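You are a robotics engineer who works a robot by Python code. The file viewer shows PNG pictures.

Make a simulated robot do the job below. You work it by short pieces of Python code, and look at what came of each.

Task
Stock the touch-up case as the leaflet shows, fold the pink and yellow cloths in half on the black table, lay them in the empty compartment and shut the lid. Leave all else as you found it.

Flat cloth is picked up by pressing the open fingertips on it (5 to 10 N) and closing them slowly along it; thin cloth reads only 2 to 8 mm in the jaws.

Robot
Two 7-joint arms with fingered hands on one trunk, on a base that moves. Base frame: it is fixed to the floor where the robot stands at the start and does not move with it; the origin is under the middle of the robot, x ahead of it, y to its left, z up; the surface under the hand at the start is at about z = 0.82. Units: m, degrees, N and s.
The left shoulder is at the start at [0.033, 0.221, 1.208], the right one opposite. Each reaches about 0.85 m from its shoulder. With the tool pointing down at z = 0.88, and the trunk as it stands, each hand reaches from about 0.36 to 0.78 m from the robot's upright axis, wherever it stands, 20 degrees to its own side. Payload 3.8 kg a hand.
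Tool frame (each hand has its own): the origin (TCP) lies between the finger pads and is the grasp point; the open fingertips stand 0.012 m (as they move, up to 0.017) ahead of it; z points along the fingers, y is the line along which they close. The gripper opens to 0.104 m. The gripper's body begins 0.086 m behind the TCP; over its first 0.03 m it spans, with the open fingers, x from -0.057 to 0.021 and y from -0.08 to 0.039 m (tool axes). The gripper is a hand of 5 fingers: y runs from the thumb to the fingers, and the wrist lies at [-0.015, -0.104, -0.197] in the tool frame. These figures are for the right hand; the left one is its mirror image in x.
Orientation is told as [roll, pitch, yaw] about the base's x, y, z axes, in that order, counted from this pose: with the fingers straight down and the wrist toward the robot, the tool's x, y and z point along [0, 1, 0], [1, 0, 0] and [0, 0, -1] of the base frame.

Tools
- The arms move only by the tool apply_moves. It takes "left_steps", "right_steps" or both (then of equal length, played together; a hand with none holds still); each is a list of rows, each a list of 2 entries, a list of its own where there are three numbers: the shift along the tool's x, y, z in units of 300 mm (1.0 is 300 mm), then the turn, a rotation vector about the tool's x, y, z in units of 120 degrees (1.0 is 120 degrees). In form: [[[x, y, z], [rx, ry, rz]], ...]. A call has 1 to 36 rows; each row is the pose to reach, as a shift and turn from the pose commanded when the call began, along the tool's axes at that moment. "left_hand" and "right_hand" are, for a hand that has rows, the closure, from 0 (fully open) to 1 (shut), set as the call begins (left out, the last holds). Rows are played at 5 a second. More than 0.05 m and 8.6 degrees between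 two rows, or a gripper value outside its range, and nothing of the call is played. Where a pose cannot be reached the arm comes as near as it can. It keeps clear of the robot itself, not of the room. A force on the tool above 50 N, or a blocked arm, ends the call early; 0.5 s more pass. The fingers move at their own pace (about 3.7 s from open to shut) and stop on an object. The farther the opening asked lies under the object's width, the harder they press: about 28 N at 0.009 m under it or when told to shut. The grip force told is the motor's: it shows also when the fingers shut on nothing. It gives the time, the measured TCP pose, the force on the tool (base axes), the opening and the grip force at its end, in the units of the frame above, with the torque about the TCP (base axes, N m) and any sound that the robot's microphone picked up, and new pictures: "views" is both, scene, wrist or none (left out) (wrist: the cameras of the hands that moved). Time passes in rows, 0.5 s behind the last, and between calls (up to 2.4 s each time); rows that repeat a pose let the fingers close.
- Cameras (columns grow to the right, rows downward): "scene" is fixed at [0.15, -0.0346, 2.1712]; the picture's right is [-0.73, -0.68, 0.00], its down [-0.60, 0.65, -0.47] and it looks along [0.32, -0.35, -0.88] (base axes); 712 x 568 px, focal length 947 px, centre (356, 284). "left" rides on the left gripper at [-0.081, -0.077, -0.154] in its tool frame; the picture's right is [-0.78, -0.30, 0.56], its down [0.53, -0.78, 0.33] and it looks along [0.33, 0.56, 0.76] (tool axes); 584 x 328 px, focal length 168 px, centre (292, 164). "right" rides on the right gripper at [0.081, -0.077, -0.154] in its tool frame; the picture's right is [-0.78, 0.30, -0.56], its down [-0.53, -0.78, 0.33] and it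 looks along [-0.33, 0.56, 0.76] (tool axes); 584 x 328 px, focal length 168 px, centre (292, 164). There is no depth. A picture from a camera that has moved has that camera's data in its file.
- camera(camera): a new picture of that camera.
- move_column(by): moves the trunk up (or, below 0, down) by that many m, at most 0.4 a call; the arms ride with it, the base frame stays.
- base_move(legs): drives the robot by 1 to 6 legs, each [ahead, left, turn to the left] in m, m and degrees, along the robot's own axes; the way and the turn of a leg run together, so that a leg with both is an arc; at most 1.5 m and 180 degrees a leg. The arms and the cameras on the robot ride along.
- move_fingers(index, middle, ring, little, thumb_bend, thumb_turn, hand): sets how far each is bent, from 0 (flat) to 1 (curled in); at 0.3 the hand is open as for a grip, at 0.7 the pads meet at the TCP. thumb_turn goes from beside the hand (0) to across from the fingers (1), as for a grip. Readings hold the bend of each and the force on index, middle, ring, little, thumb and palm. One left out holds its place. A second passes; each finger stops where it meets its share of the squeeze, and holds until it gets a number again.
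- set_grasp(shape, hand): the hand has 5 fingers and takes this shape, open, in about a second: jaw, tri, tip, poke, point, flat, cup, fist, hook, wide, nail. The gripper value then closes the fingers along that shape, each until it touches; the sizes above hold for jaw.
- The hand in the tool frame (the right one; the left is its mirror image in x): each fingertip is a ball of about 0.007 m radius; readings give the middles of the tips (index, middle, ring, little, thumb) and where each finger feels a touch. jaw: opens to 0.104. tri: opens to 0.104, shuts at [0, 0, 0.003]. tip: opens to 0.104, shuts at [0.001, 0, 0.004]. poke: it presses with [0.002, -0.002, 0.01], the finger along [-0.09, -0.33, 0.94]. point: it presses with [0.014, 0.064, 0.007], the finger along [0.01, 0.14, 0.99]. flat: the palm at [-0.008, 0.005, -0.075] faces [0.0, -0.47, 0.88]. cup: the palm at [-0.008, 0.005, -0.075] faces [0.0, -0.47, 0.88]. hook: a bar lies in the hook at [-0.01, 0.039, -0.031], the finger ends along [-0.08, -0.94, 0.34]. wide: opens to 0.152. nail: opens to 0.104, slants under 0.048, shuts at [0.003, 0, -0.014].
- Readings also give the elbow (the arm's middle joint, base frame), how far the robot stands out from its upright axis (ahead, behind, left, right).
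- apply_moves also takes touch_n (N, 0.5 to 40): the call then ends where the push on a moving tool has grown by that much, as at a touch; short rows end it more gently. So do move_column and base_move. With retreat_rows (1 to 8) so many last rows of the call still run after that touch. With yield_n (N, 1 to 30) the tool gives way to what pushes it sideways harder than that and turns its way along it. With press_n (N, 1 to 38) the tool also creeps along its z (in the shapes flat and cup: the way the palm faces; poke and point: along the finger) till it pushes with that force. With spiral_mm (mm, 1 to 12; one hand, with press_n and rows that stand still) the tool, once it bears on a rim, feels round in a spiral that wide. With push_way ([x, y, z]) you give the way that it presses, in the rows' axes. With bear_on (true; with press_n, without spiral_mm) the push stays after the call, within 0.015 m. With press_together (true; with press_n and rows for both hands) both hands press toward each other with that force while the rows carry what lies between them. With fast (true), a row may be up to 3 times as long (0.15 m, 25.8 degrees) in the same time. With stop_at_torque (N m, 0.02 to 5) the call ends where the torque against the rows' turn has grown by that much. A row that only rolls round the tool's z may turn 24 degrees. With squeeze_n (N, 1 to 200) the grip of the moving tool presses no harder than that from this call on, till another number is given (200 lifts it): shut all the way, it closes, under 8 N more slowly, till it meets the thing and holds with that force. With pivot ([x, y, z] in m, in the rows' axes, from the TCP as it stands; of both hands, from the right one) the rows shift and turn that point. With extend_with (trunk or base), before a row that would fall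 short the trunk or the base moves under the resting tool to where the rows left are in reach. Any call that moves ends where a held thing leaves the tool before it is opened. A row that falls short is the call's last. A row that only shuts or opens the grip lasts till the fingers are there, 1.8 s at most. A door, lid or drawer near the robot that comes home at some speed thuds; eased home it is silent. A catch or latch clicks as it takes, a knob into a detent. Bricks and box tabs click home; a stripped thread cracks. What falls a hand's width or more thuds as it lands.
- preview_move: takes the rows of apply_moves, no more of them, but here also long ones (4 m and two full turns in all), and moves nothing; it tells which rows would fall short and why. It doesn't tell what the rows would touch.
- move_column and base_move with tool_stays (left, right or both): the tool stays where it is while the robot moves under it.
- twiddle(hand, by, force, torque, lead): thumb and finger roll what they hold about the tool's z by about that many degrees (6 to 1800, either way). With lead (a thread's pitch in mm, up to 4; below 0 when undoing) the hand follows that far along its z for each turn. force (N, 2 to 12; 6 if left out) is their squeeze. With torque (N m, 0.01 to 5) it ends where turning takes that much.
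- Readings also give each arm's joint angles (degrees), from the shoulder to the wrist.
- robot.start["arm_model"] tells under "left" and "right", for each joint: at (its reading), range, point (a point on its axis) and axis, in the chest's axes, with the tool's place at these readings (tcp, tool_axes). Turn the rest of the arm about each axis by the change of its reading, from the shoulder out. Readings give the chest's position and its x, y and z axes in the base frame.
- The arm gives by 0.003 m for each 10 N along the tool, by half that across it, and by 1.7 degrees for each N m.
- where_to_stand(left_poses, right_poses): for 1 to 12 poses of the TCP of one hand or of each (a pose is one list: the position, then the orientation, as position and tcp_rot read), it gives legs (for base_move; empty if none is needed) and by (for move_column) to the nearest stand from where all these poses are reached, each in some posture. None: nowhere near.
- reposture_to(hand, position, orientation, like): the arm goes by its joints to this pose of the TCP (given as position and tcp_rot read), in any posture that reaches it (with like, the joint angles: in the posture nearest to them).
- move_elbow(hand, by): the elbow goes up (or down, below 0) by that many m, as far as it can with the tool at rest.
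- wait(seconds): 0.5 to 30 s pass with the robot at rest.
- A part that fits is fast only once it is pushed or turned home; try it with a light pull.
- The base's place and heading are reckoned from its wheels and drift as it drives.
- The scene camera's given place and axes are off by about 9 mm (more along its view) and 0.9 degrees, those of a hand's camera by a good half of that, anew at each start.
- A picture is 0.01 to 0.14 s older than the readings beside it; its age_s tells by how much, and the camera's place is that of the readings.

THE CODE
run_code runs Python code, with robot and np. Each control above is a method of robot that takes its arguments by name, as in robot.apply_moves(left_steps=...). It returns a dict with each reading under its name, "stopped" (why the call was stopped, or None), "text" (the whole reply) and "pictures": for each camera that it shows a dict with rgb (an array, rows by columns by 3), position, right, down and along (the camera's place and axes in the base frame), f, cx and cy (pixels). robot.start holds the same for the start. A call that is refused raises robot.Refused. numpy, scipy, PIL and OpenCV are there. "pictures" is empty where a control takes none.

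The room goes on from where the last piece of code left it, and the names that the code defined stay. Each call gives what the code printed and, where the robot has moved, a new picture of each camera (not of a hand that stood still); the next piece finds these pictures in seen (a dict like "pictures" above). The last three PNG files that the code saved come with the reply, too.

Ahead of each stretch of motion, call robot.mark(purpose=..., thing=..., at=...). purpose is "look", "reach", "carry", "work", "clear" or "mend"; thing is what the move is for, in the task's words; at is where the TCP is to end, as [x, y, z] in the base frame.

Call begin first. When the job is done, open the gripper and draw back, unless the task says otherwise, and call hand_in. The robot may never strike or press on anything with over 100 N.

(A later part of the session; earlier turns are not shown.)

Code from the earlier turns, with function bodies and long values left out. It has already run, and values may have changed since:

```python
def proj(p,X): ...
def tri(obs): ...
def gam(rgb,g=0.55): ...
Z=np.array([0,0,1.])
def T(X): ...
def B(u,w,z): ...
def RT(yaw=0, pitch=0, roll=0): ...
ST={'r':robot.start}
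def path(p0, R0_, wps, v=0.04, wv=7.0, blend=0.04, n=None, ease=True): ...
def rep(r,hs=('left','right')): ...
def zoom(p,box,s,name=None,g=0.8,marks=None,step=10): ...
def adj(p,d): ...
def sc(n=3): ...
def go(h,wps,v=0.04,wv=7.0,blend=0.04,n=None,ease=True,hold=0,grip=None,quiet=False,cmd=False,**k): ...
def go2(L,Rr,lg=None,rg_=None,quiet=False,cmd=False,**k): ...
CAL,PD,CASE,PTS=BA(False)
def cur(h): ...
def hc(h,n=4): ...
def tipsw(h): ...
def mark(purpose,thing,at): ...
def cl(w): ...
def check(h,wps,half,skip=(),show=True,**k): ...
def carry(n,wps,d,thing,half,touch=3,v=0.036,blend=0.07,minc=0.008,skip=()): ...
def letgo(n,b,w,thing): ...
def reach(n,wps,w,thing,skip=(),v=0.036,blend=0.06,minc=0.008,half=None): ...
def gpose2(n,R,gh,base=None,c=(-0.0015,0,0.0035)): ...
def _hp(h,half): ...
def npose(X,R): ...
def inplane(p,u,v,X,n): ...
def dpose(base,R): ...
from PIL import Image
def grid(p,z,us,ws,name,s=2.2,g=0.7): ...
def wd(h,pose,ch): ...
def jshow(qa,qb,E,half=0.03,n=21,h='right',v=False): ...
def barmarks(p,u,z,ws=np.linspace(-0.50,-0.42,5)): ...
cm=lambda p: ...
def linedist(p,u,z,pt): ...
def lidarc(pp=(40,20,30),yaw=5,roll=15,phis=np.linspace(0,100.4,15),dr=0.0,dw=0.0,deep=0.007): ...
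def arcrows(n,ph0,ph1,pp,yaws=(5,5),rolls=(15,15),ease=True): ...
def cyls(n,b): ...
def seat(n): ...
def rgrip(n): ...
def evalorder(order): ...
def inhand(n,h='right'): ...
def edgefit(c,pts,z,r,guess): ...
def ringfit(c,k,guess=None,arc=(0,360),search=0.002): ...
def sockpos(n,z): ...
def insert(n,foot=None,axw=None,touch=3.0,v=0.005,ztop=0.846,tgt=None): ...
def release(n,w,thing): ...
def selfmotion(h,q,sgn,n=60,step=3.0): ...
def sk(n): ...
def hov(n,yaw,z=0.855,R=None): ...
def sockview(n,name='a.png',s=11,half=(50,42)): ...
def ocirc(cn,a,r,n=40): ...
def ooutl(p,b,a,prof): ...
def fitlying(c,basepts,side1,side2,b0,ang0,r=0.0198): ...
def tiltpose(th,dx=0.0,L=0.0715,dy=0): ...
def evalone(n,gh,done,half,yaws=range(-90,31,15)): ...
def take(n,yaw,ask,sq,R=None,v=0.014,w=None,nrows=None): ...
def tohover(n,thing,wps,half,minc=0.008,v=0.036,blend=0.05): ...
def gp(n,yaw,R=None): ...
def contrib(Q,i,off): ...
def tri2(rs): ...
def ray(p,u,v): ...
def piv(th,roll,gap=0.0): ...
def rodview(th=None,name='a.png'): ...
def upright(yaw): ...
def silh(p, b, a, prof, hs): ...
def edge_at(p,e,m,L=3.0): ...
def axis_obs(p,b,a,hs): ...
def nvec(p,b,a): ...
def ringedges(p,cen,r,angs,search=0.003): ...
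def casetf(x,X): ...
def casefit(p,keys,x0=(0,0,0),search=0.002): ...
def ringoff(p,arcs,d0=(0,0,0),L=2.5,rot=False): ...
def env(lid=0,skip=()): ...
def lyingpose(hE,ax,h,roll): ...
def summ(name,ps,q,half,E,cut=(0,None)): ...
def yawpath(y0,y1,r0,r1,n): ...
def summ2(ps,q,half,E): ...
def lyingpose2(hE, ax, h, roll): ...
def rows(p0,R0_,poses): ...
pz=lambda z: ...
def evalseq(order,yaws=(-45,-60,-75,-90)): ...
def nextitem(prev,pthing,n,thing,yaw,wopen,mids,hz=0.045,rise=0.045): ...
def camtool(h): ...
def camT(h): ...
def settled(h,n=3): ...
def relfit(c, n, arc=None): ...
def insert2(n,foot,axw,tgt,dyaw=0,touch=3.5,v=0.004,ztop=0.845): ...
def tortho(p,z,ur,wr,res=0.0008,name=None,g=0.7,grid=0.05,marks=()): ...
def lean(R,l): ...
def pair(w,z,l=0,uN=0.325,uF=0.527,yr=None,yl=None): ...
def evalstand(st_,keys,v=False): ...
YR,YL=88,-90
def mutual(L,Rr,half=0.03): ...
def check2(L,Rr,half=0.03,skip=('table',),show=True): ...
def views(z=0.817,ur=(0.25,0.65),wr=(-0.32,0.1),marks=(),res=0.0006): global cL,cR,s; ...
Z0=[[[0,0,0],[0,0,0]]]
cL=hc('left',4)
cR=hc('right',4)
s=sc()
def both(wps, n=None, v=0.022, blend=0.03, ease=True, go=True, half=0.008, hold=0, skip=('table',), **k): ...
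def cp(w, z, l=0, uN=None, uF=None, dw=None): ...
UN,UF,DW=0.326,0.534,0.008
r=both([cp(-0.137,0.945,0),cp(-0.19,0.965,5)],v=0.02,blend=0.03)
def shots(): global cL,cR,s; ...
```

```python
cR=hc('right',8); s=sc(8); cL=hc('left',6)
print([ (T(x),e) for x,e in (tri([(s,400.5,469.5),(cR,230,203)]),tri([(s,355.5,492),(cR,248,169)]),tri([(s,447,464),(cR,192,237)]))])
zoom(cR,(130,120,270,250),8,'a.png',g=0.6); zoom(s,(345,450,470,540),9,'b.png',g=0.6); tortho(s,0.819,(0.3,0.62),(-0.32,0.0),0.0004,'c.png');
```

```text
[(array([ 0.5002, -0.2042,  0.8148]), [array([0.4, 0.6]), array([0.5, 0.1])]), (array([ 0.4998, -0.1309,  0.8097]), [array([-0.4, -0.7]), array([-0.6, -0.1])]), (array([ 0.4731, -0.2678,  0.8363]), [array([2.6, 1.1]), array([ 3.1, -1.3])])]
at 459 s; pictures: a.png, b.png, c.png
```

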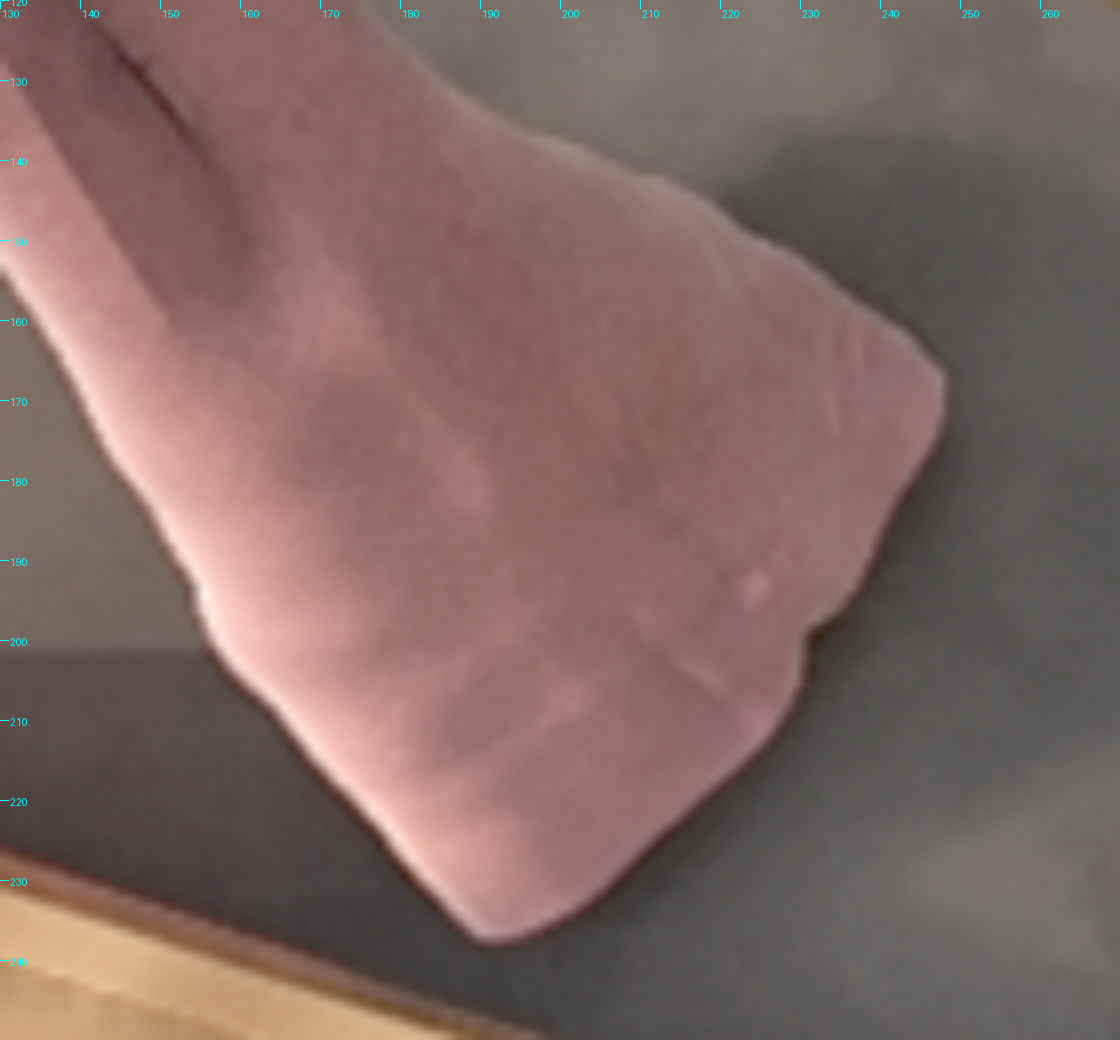

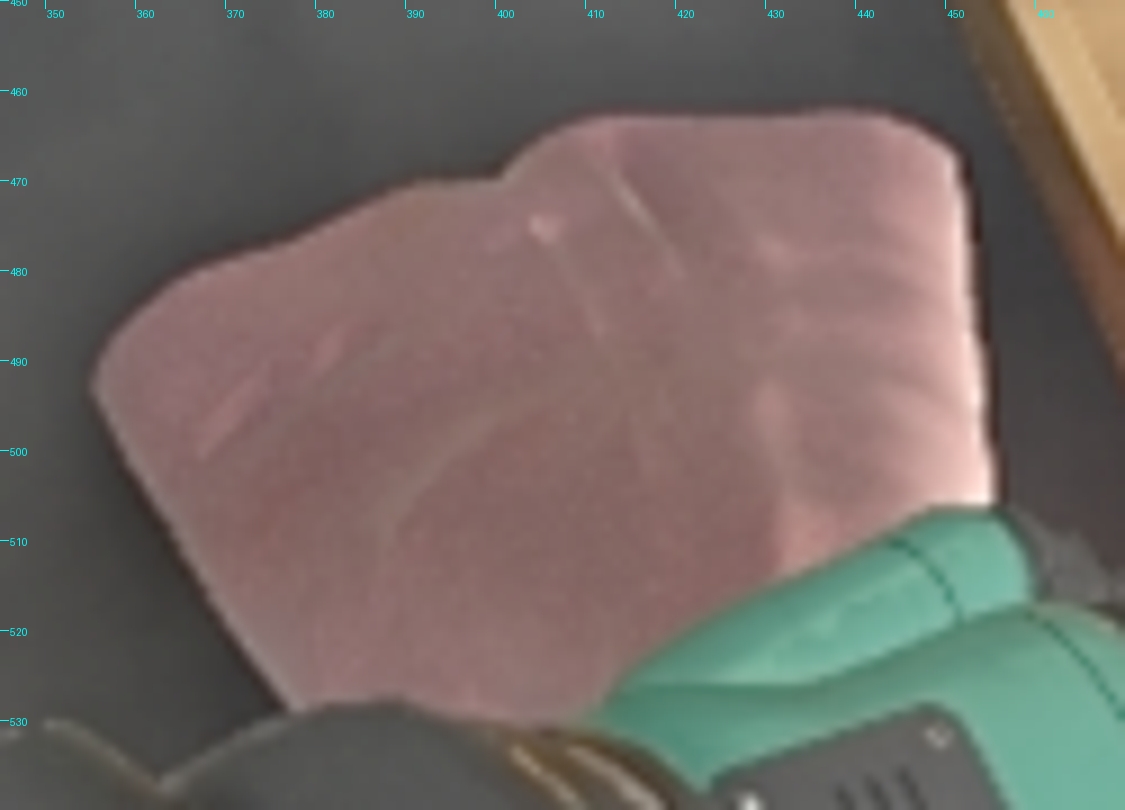

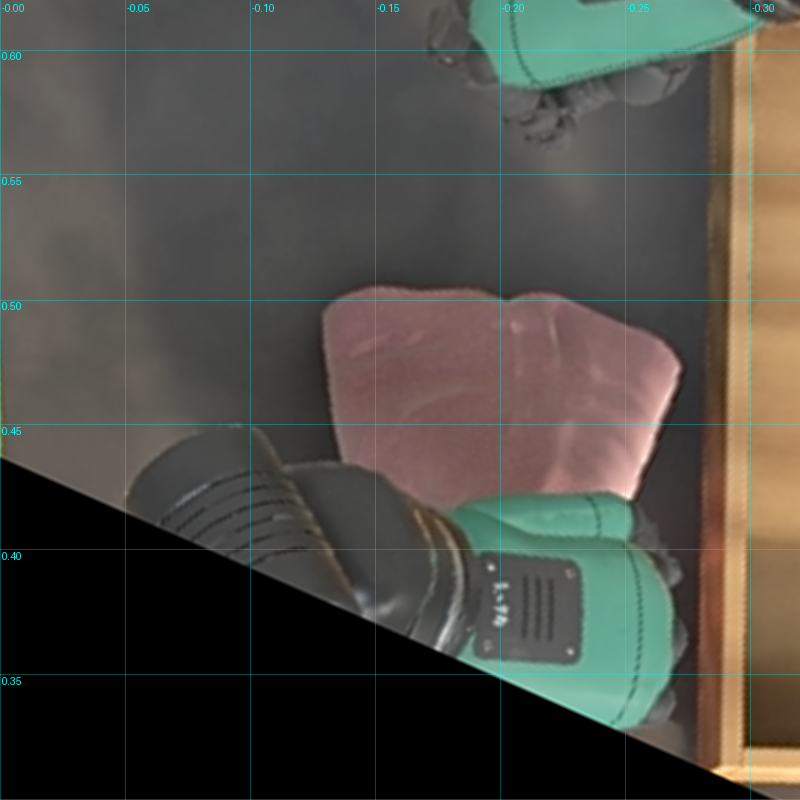

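```python
import inspect
cL=hc('left',5); cR=hc('right',5); s=sc()
zoom(cL,(0,0,584,328),2.2,'a.png',g=0.65,step=40); zoom(cR,(0,0,584,328),2.2,'b.png',g=0.7,step=40)
Image.fromarray(gam(s['rgb'],0.7)).resize((1424,1136),Image.BICUBIC).save('c.png')
rep(ST['r'])
print(ST['r']['left_fingertips'],ST['r']['right_fingertips'])
```

```text
t 458.3 stopped: None
left T [ 0.3254 -0.1823  0.967 ] rpy [0.1, -4.9, -113.0] F [0.2, 0.6, -0.1] w 0.0 g 27.9 elbow [0.1749 0.223  1.1659] q [59.7, -13.4, -87.8, 74.6, -100.7, 53.7, 147.3] ff [0.0, 0.1, 0.0, 0.0, 0.1, 0.0]
right T [ 0.5336 -0.191   0.9642] rpy [0.0, 5.0, 64.8] F [0.1, -0.3, -0.1] w 0.0 g 25.7 elbow [ 0.2556 -0.4205  1.2379] q [27.6, 75.4, -38.3, 89.2, 106.5, -63.5, -66.3] ff [0.0, 0.0, 0.0, 0.1, 0.1, 0.0]
    left joints allow a turn about the tool's z of: [20.0, -10.0]
    right joints allow a turn about the tool's z of: [210.0, -120.0]
    robot x, y, heading: [0.0002, 0.0111, -0.2]
    chest position: [-0.0295, 0.0123, 1.3097]
[[-0.0069, 0.005, 0.0039], [0.0112, 0.0028, 0.0042], [0.0265, -0.0003, -0.0004], [0.0436, 0.0397, -0.0118], [-0.0008, -0.0087, 0.0013]] [[0.0052, 0.0006, 0.0035], [-0.0113, 0.011, 0.0039], [-0.0284, 0.0029, 0.0005], [-0.0425, 0.0049, -0.0119], [-0.0037, 0.0017, 0.0022]]
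at 459 s; pictures: a.png, b.png, c.png
```

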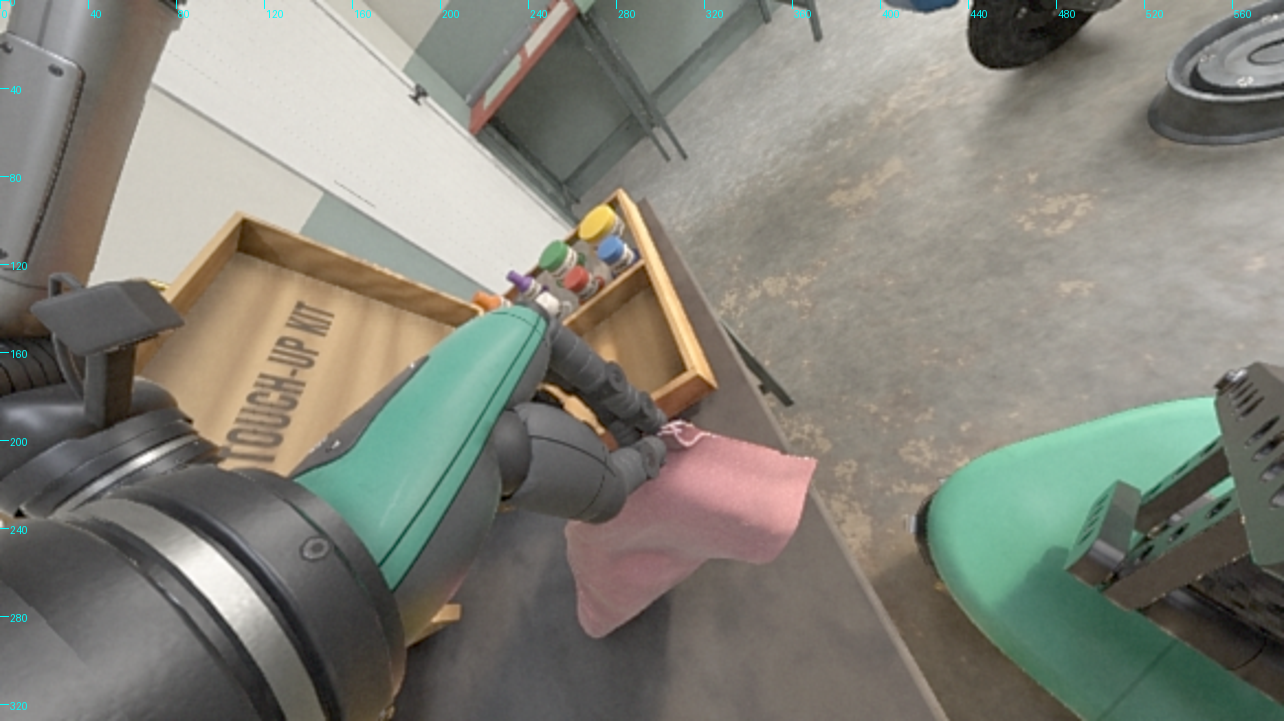

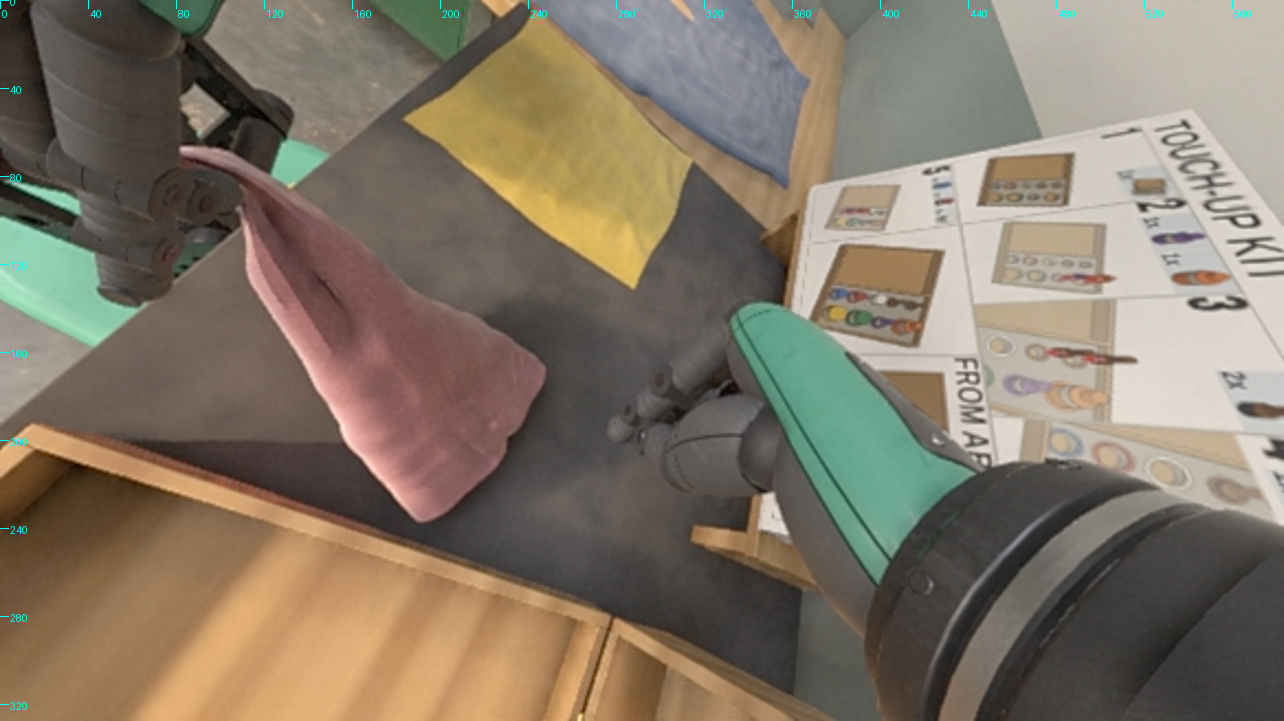

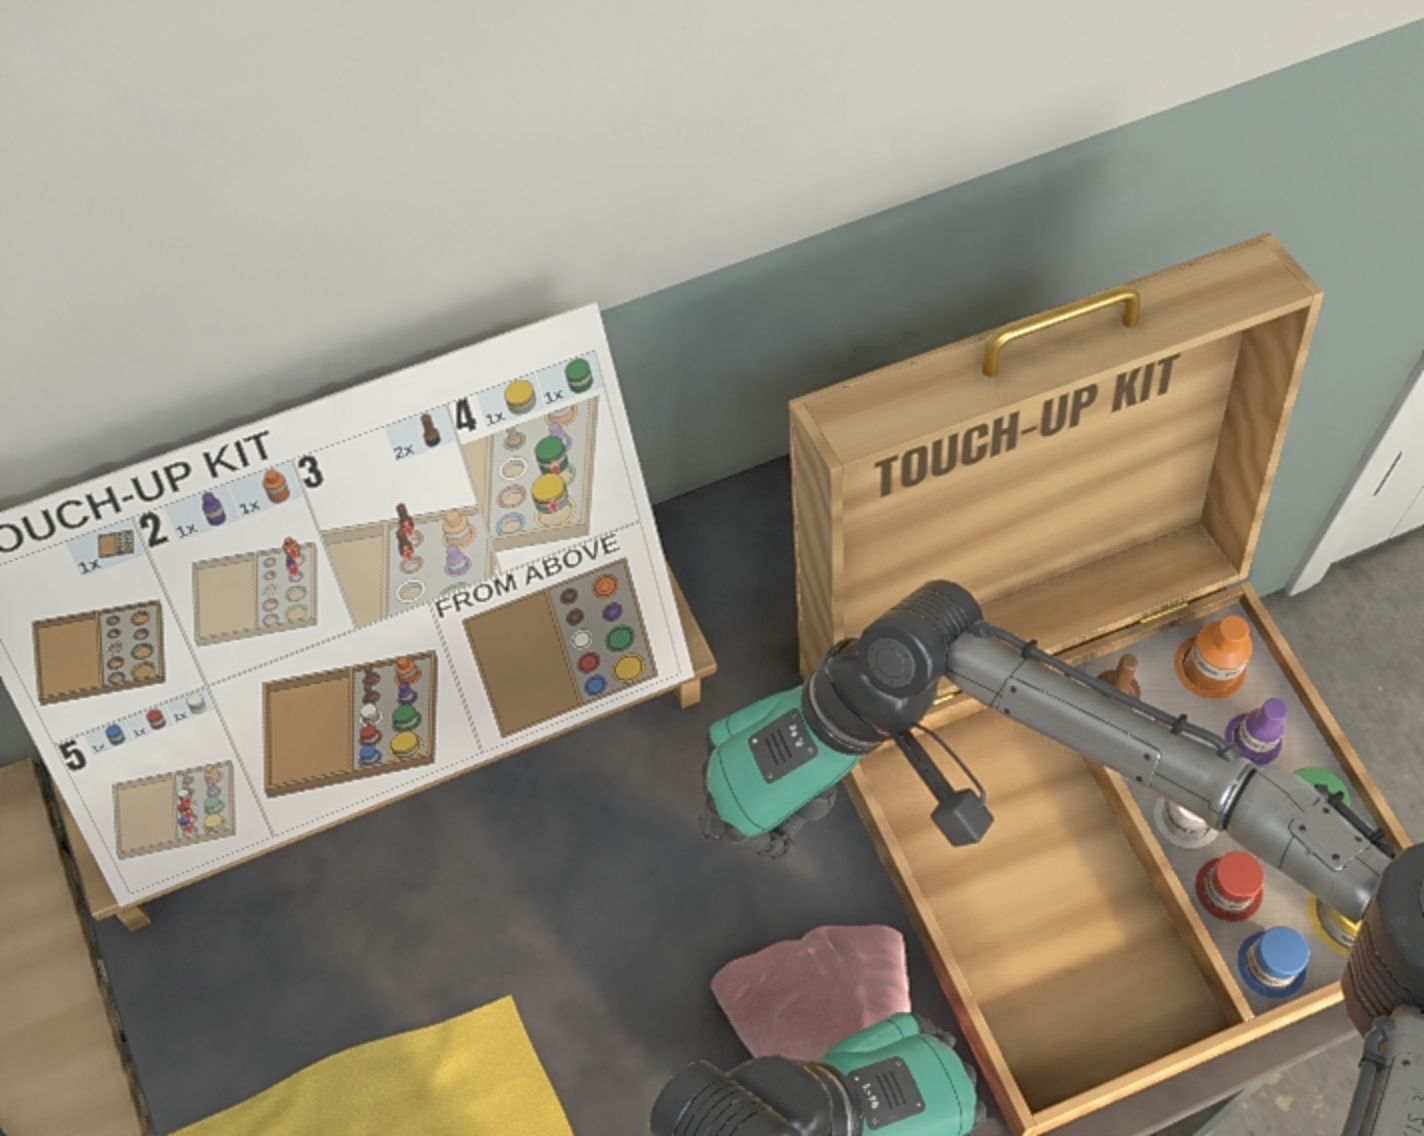

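```python
Lw=(B(0.306,-0.186,0.888),lean(RT(YL),3)); Rw=(B(0.495,-0.200,0.915),lean(RT(YR),0))
Lm=(B(0.311,-0.184,0.93),lean(RT(YL),4)); Rm=(B(0.515,-0.195,0.94),lean(RT(YR),2.5))
print(both([(Lm,Rm),(Lw,Rw)],v=0.014,go=False,half=0.035))
```

```text
left 8 [('cF', (0.058, 7, 0)), ('cL', (0.058, 7, 0)), ('floor', (0.081, 7, 0))] q [  55.  -14.  -96.   69. -102.   47.  144.] marg 9.0 err 0.0002
right 8 [('cL', (0.065, 7, 24)), ('lidL', (0.072, 0, 44)), ('lidF', (0.072, 0, 44))] q [ 20.  81. -44.  92. 120. -50. -78.] marg 44.0 err 0.0003
['every row is in reach'] mutual (0.102, 0) step 0.8 deg 0.013 m
(True, 0.058)
at 459 s; pictures: scene
```

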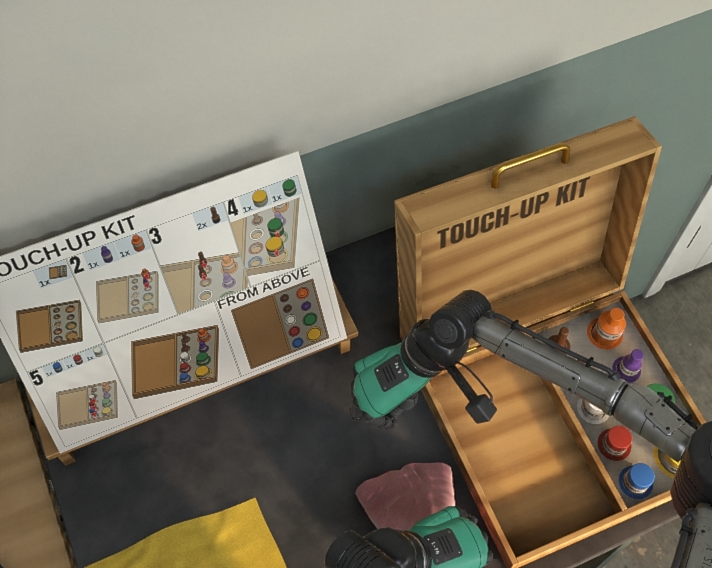

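```python
mark('mend','pink cloth',Rw[0])
r=both([(Lm,Rm),(Lw,Rw)],v=0.014,half=0.035,rg_=cl(0.056))
cL=hc('left',5); cR=hc('right',5); s=sc()
zoom(cL,(160,100,440,328),4,'a.png',g=0.65,step=20); zoom(cR,(40,20,360,300),3.6,'b.png',g=0.7,step=20)
tortho(s,0.817,(0.28,0.62),(-0.34,0.04),0.0005,'c.png');
print(r['right_fingertips'],r['left_fingertips'])
```

```text
left 8 [('cF', (0.058, 7, 0)), ('cL', (0.058, 7, 0)), ('floor', (0.081, 7, 0))] q [  55.  -14.  -96.   69. -102.   47.  144.] marg 9.0 err 0.0002
right 8 [('cL', (0.065, 7, 24)), ('lidL', (0.072, 0, 44)), ('lidF', (0.072, 0, 44))] q [ 20.  81. -44.  92. 120. -50. -78.] marg 44.0 err 0.0003
['every row is in reach'] mutual (0.102, 0) step 0.8 deg 0.013 m
t 461.1 stopped: None
left T [ 0.3052 -0.1826  0.8875] rpy [-0.1, -3.5, -113.0] F [0.1, 0.5, 0.1] w 0.0 g 27.6 elbow [0.1524 0.2114 1.1329] q [51.5, -13.7, -92.4, 69.1, -105.4, 48.9, 143.1] ff [0.0, 0.0, 0.1, 0.1, 0.0, 0.1]
right T [ 0.4946 -0.1965  0.9151] rpy [-0.3, 0.4, 65.1] F [0.0, -0.4, 0.5] w 0.0564 g 0.0 elbow [ 0.2369 -0.4351  1.25  ] q [15.2, 80.3, -38.9, 92.6, 117.9, -50.8, -77.1] ff [0.0, 0.0, 0.1, 0.0, 0.1, 0.1]
    left joints allow a turn about the tool's z of: [10.0, -20.0]
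    right joints allow a turn about the tool's z of: [30.0, -130.0]
    robot x, y, heading: [0.0002, 0.0111, -0.2]
    chest position: [-0.0297, 0.0123, 1.31]
[[0.0066, 0.0349, 0.0046], [-0.0104, 0.0349, 0.0043], [-0.0267, 0.0357, -0.0006], [-0.0414, 0.0378, -0.0119], [-0.0008, -0.0358, 0.0037]] [[-0.0069, 0.005, 0.0039], [0.0112, 0.0028, 0.0042], [0.0265, -0.0003, -0.0004], [0.0436, 0.0397, -0.0118], [-0.0008, -0.0087, 0.0013]]
at 461 s; pictures: scene, right, left, a.png, b.png, c.png
```

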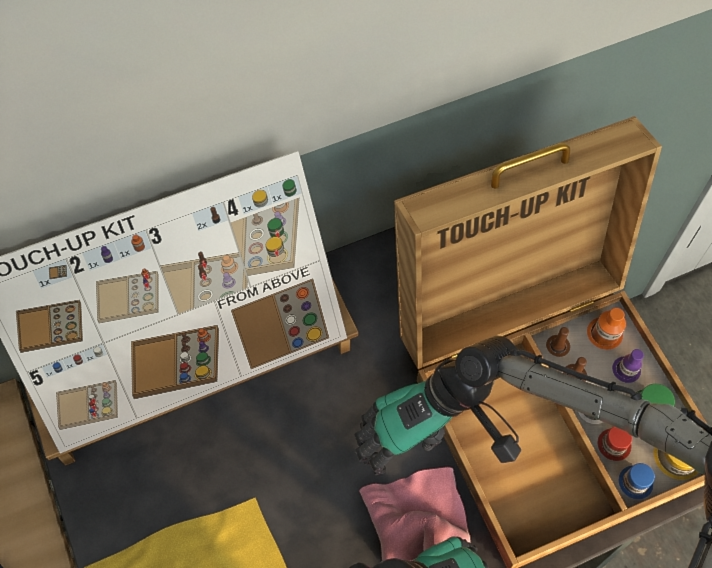

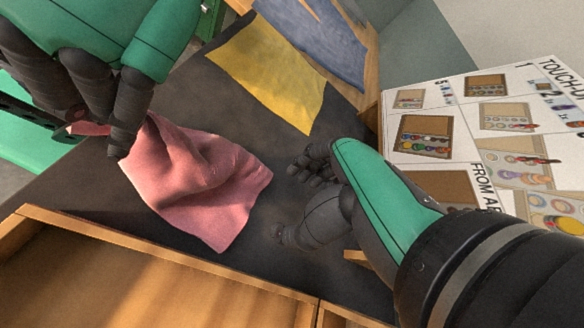

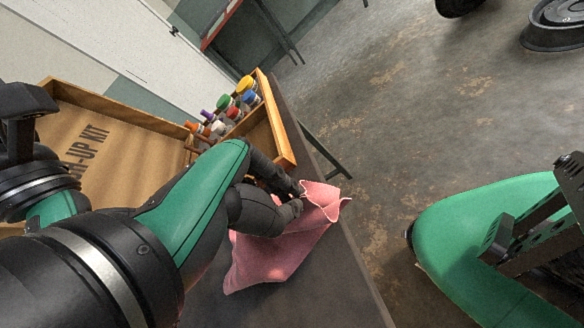

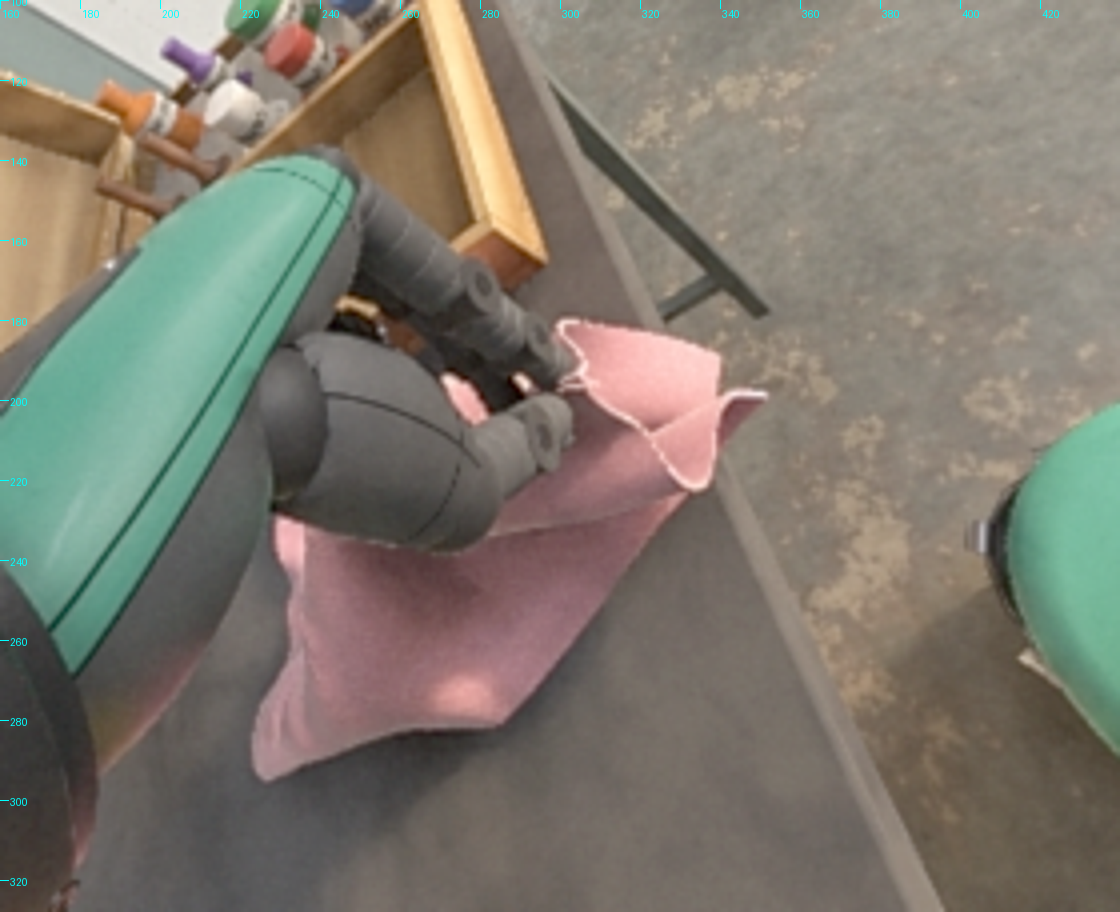

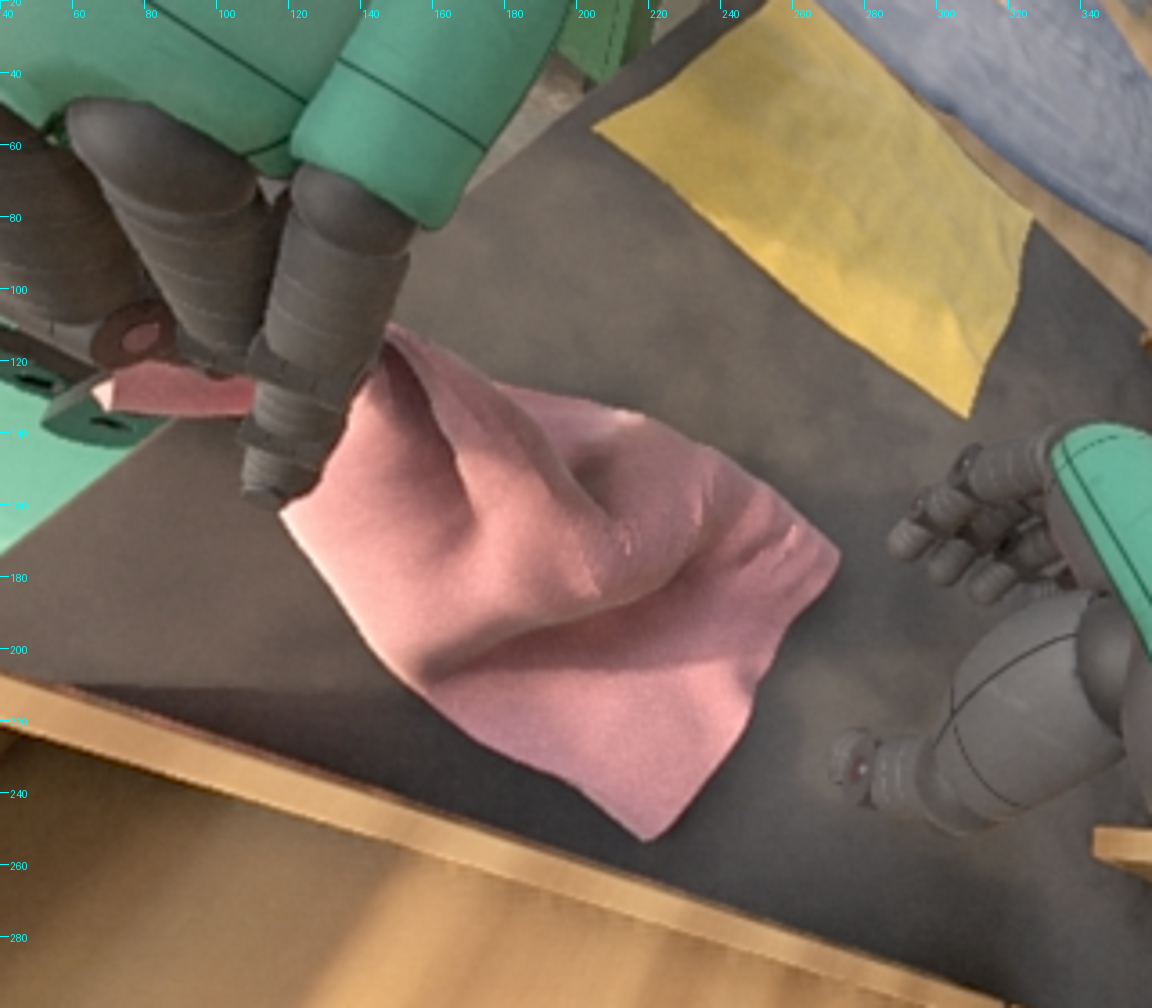

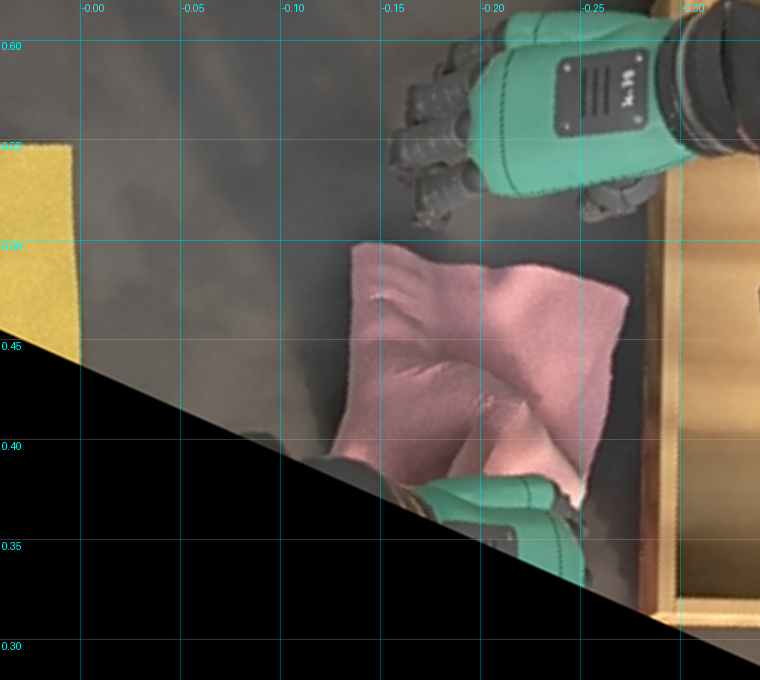

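```python
cR=hc('right',12); s=sc(12); cL=hc('left',10)
tortho(s,0.819,(0.36,0.53),(-0.30,-0.10),0.0002,'a.png',g=0.8,grid=0.02);
tortho(cR,0.821,(0.30,0.53),(-0.30,-0.06),0.00025,'b.png',g=0.9,grid=0.02);
st=adj(robot.start['pictures']['scene'],CAL['scene'])
tortho(st,0.817,(0.25,0.62),(-0.34,0.3),0.0007,'c.png');
```

```text
at 461 s; pictures: a.png, b.png, c.png
```

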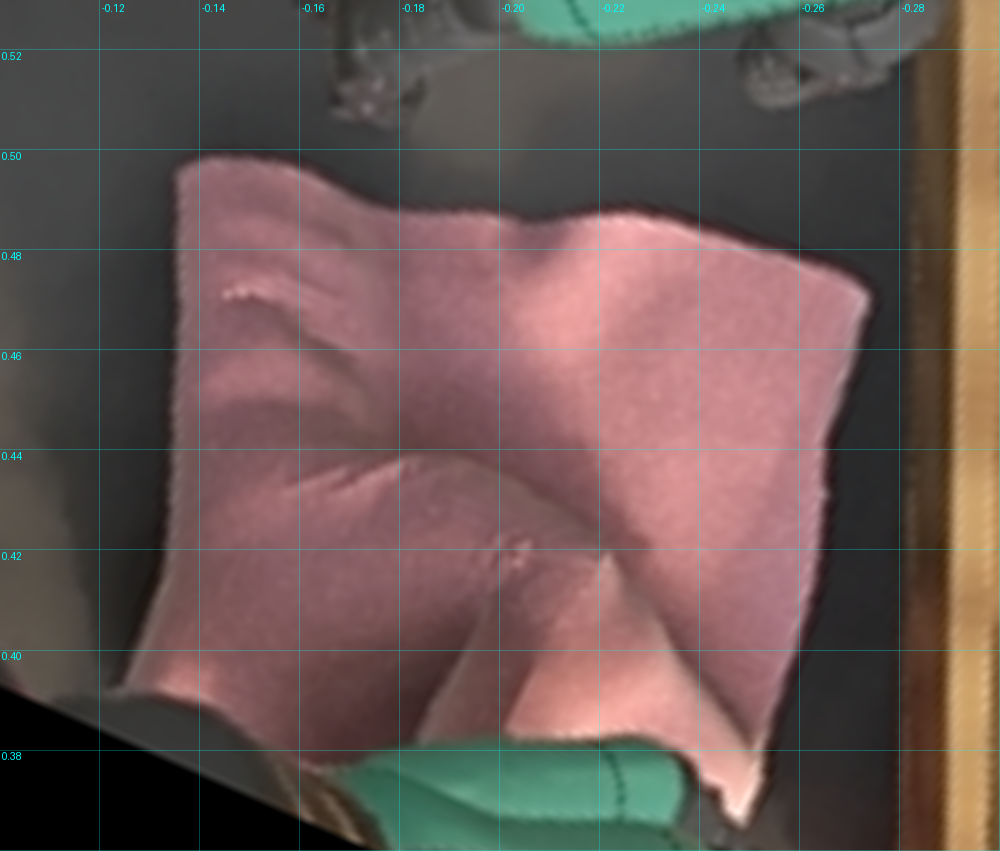

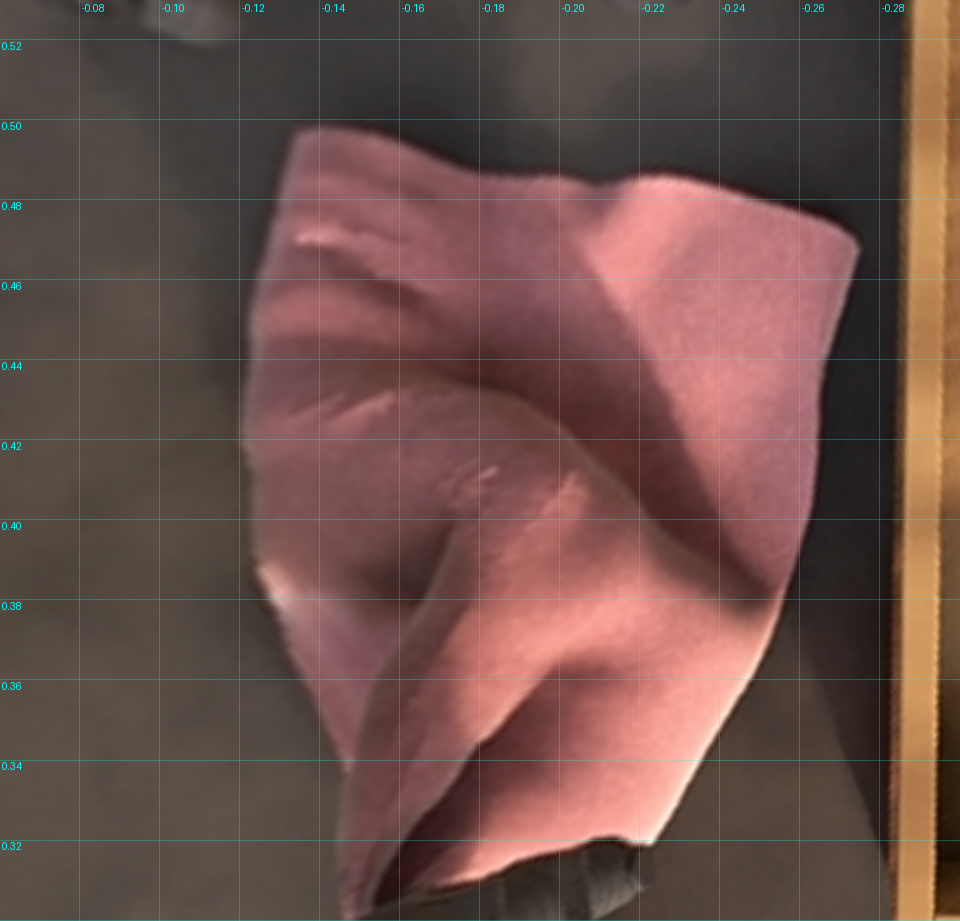

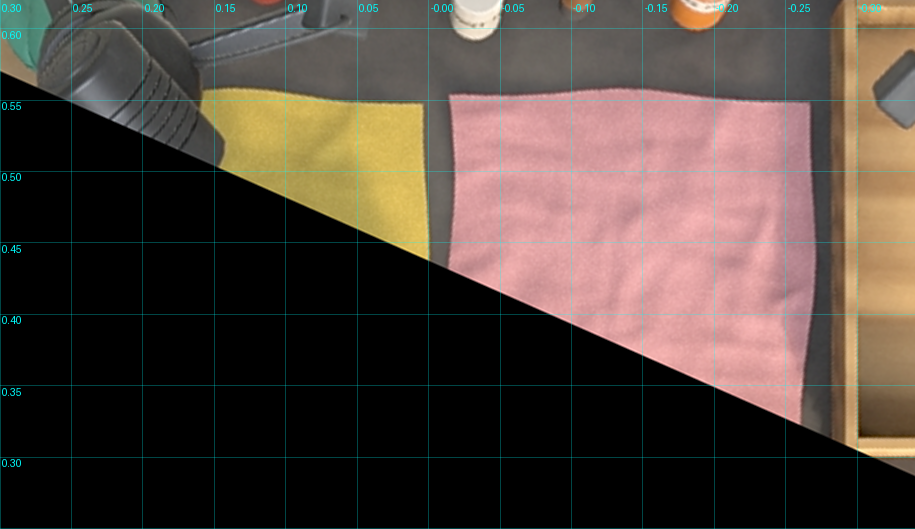

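```python
Pp=B(0.453,-0.205,0.8315); Rp=RT(YR)
wps=[(B(0.458,-0.204,0.868),Rp),(Pp,Rp)]
ok,c=check('right',wps,0.03,skip=('table',),v=0.016,blend=0.02)
ps=path(*cur('right'),wps,v=0.016,blend=0.02)
print(mutual([cur('left')]*len(ps),ps,0.03))
```

```text
9 rows ['every row is in reach'] [('cL', (0.027, 8, 26)), ('floor', (0.039, 8, 24)), ('lidL', (0.102, 0, 44)), ('lidF', (0.117, 0, 44))] q [ 10.  77. -46.  90. 121. -41. -87.] minmarg 42.0 q6 50.0
(0.057, 8)
at 461 s; pictures: scene
```

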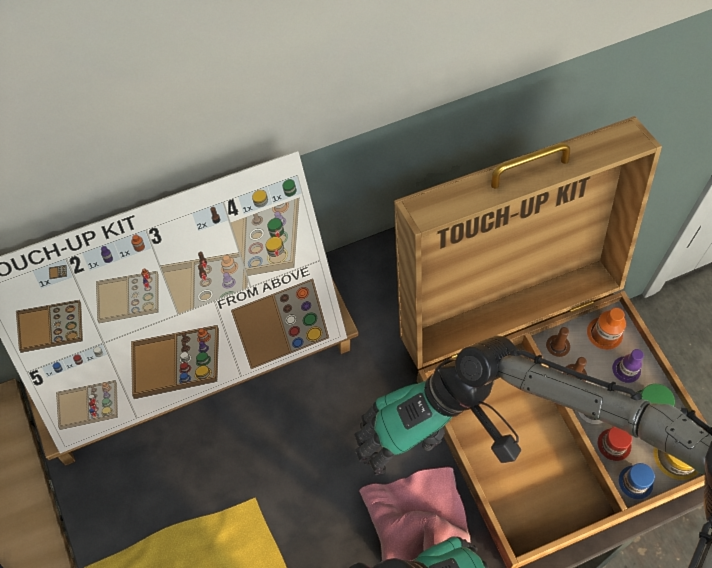

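```python
mark('reach','pink cloth',Pp)
r=go('right',wps,v=0.016,blend=0.02,grip=cl(0.04))
r=robot.apply_moves(right_steps=[[[0,0,0],[0,0,0]]]*4,press_n=6); ST['r']=r; rep(r,('right',)); print(r['right_fingertips'])
cR=hc('right',6); s=sc(4)
zoom(cR,(160,100,380,280),5,'a.png',g=0.8,step=20)
tortho(cR,0.819,(0.34,0.53),(-0.30,-0.10),0.00025,'b.png',g=0.9,grid=0.02);
```

```text
t 463.3 stopped: None
right T [ 0.4523 -0.2008  0.831 ] rpy [0.0, -0.3, 65.0] F [0.2, -0.5, 0.4] w 0.0397 g 0.1 elbow [ 0.228  -0.4323  1.2211] q [6.9, 75.7, -41.8, 89.7, 120.0, -41.8, -86.2] ff [0.0, 0.0, 0.1, 0.0, 0.1, 0.0]
    right joints allow a turn about the tool's z of: [30.0, -130.0]
    robot x, y, heading: [0.0002, 0.0111, -0.2]
    chest position: [-0.0297, 0.0123, 1.31]
t 464.2 stopped: None
right T [ 0.453  -0.2006  0.8292] rpy [-0.2, -0.1, 65.0] F [-1.0, -0.3, 7.4] w 0.0403 g 0.0 elbow [ 0.2286 -0.4308  1.2181] q [7.2, 75.1, -41.9, 89.2, 119.3, -42.0, -86.1] ff [0.1, 0.1, 0.1, 0.0, 0.1, 0.1]
    right joints allow a turn about the tool's z of: [30.0, -130.0]
    robot x, y, heading: [0.0002, 0.0111, -0.2]
    chest position: [-0.0306, 0.0131, 1.3101]
[[0.006, 0.0273, 0.0041], [-0.0105, 0.0273, 0.0044], [-0.0264, 0.0282, -0.0001], [-0.0417, 0.0306, -0.0115], [0.0004, -0.028, 0.0029]]
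at 464 s; pictures: scene, right, a.png, b.png
```

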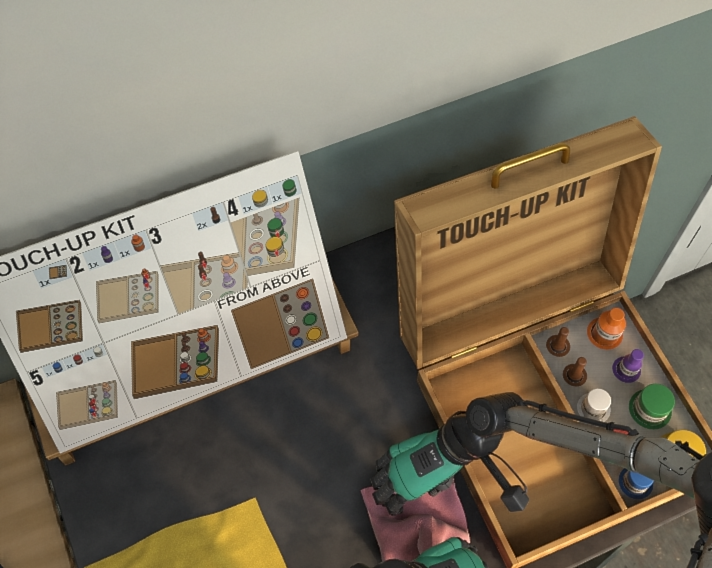

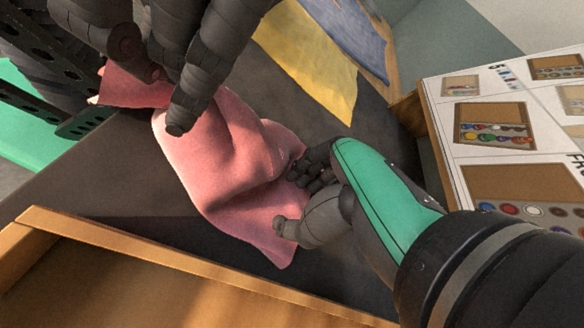

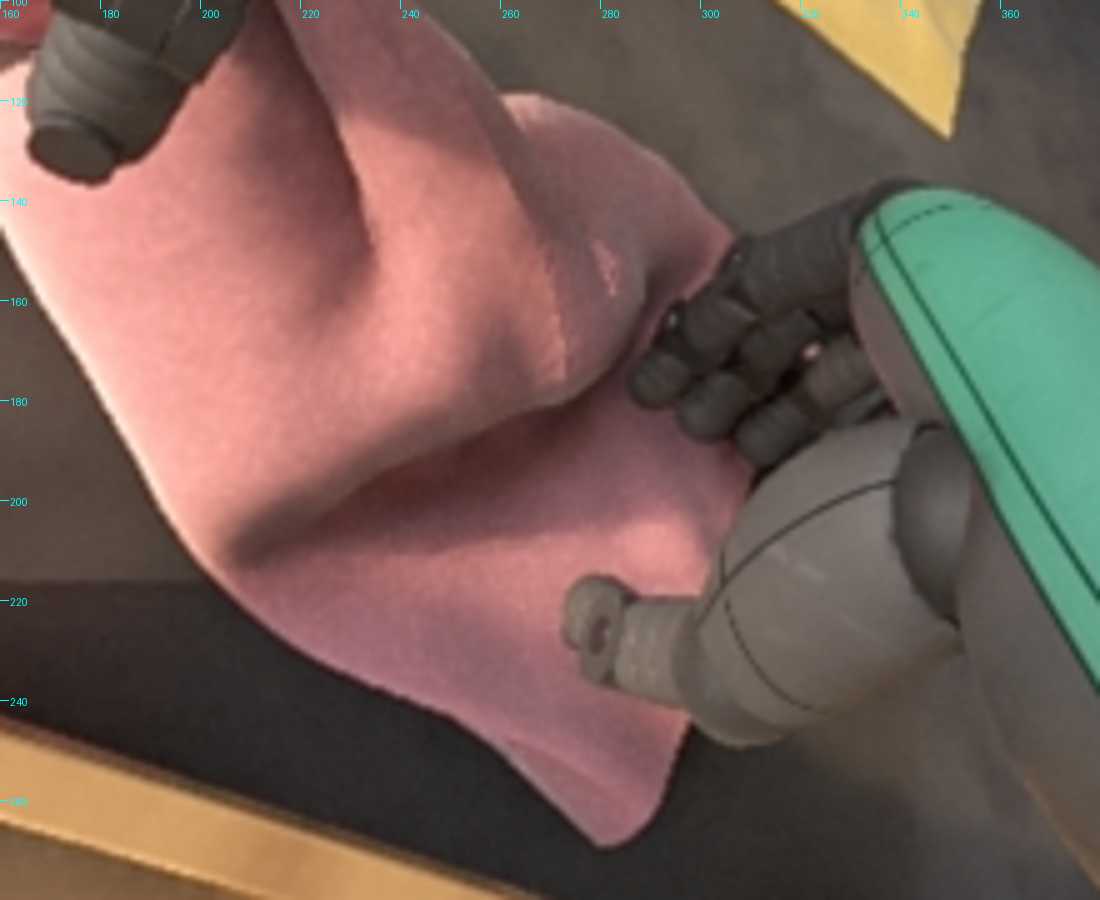

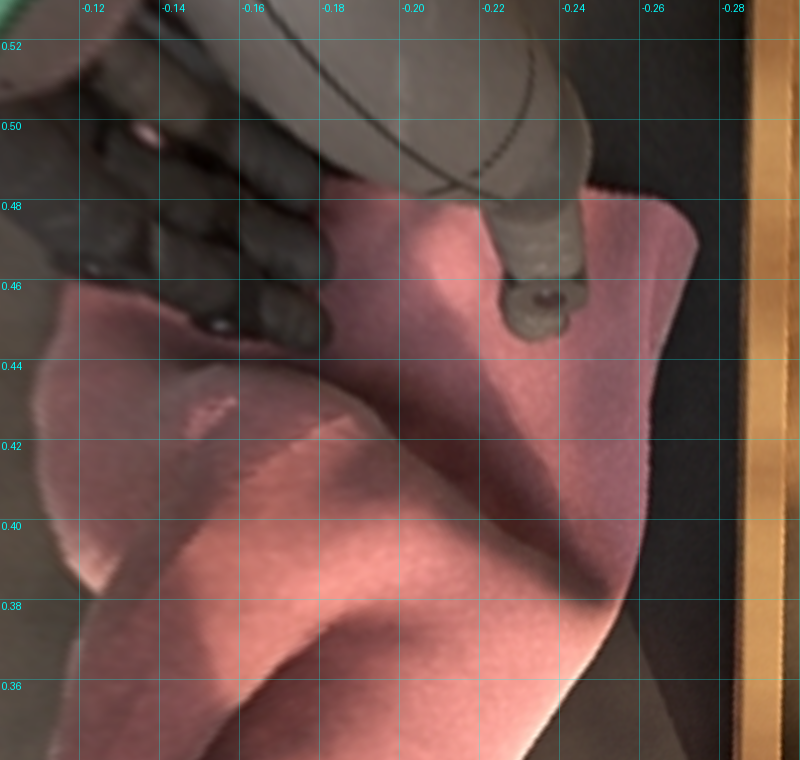

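```python
mark('work','pink cloth',Pp)
S0=[[0,0,0],[0,0,0]]
r=robot.apply_moves(right_steps=[S0]*4,right_hand=cl(0.014),press_n=6); ST['r']=r
print(r['stopped'],r['right_width'],r['right_gripper_force'],r['right_contact_force'],T(r['right_position']),r['right_fingertips'],r['right_finger forces'])
tp=np.array(r['right_fingertips'])
if abs(tp[0,1]-tp[1,1])<0.003 and abs(tp[0,1]+tp[4,1])<0.005 and not r['stopped']:
    r=robot.apply_moves(right_steps=[S0]*3,right_hand=1.0,press_n=6); ST['r']=r
    print(r['stopped'],r['right_width'],r['right_gripper_force'],r['right_contact_force'],T(r['right_position']),r['right_fingertips'],r['right_finger forces'])
cR=hc('right',6); zoom(cR,(160,100,380,280),5,'a.png',g=0.8,step=20)
```

```text
None 0.0059 1.0 [1.8, 1.3, 5.0] [ 0.4529 -0.1996  0.8287] [[0.0061, 0.007, 0.0043], [-0.0122, 0.007, 0.0032], [-0.0274, 0.0024, 0.0007], [-0.0423, 0.0037, -0.012], [-0.0002, -0.0092, 0.0026]] [0.1, 0.0, 0.0, 0.0, 0.1, 0.1]
None 0.0 27.6 [2.5, 0.5, 6.5] [ 0.4544 -0.1992  0.8292] [[0.0058, 0.0049, 0.0043], [-0.0109, 0.0034, 0.0045], [-0.0269, -0.0005, 0.0017], [-0.0418, 0.0025, -0.0119], [0.0005, -0.0059, 0.0009]] [0.0, 0.0, 0.1, 0.0, 0.0, 0.0]
at 468 s; pictures: scene, right, a.png
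```

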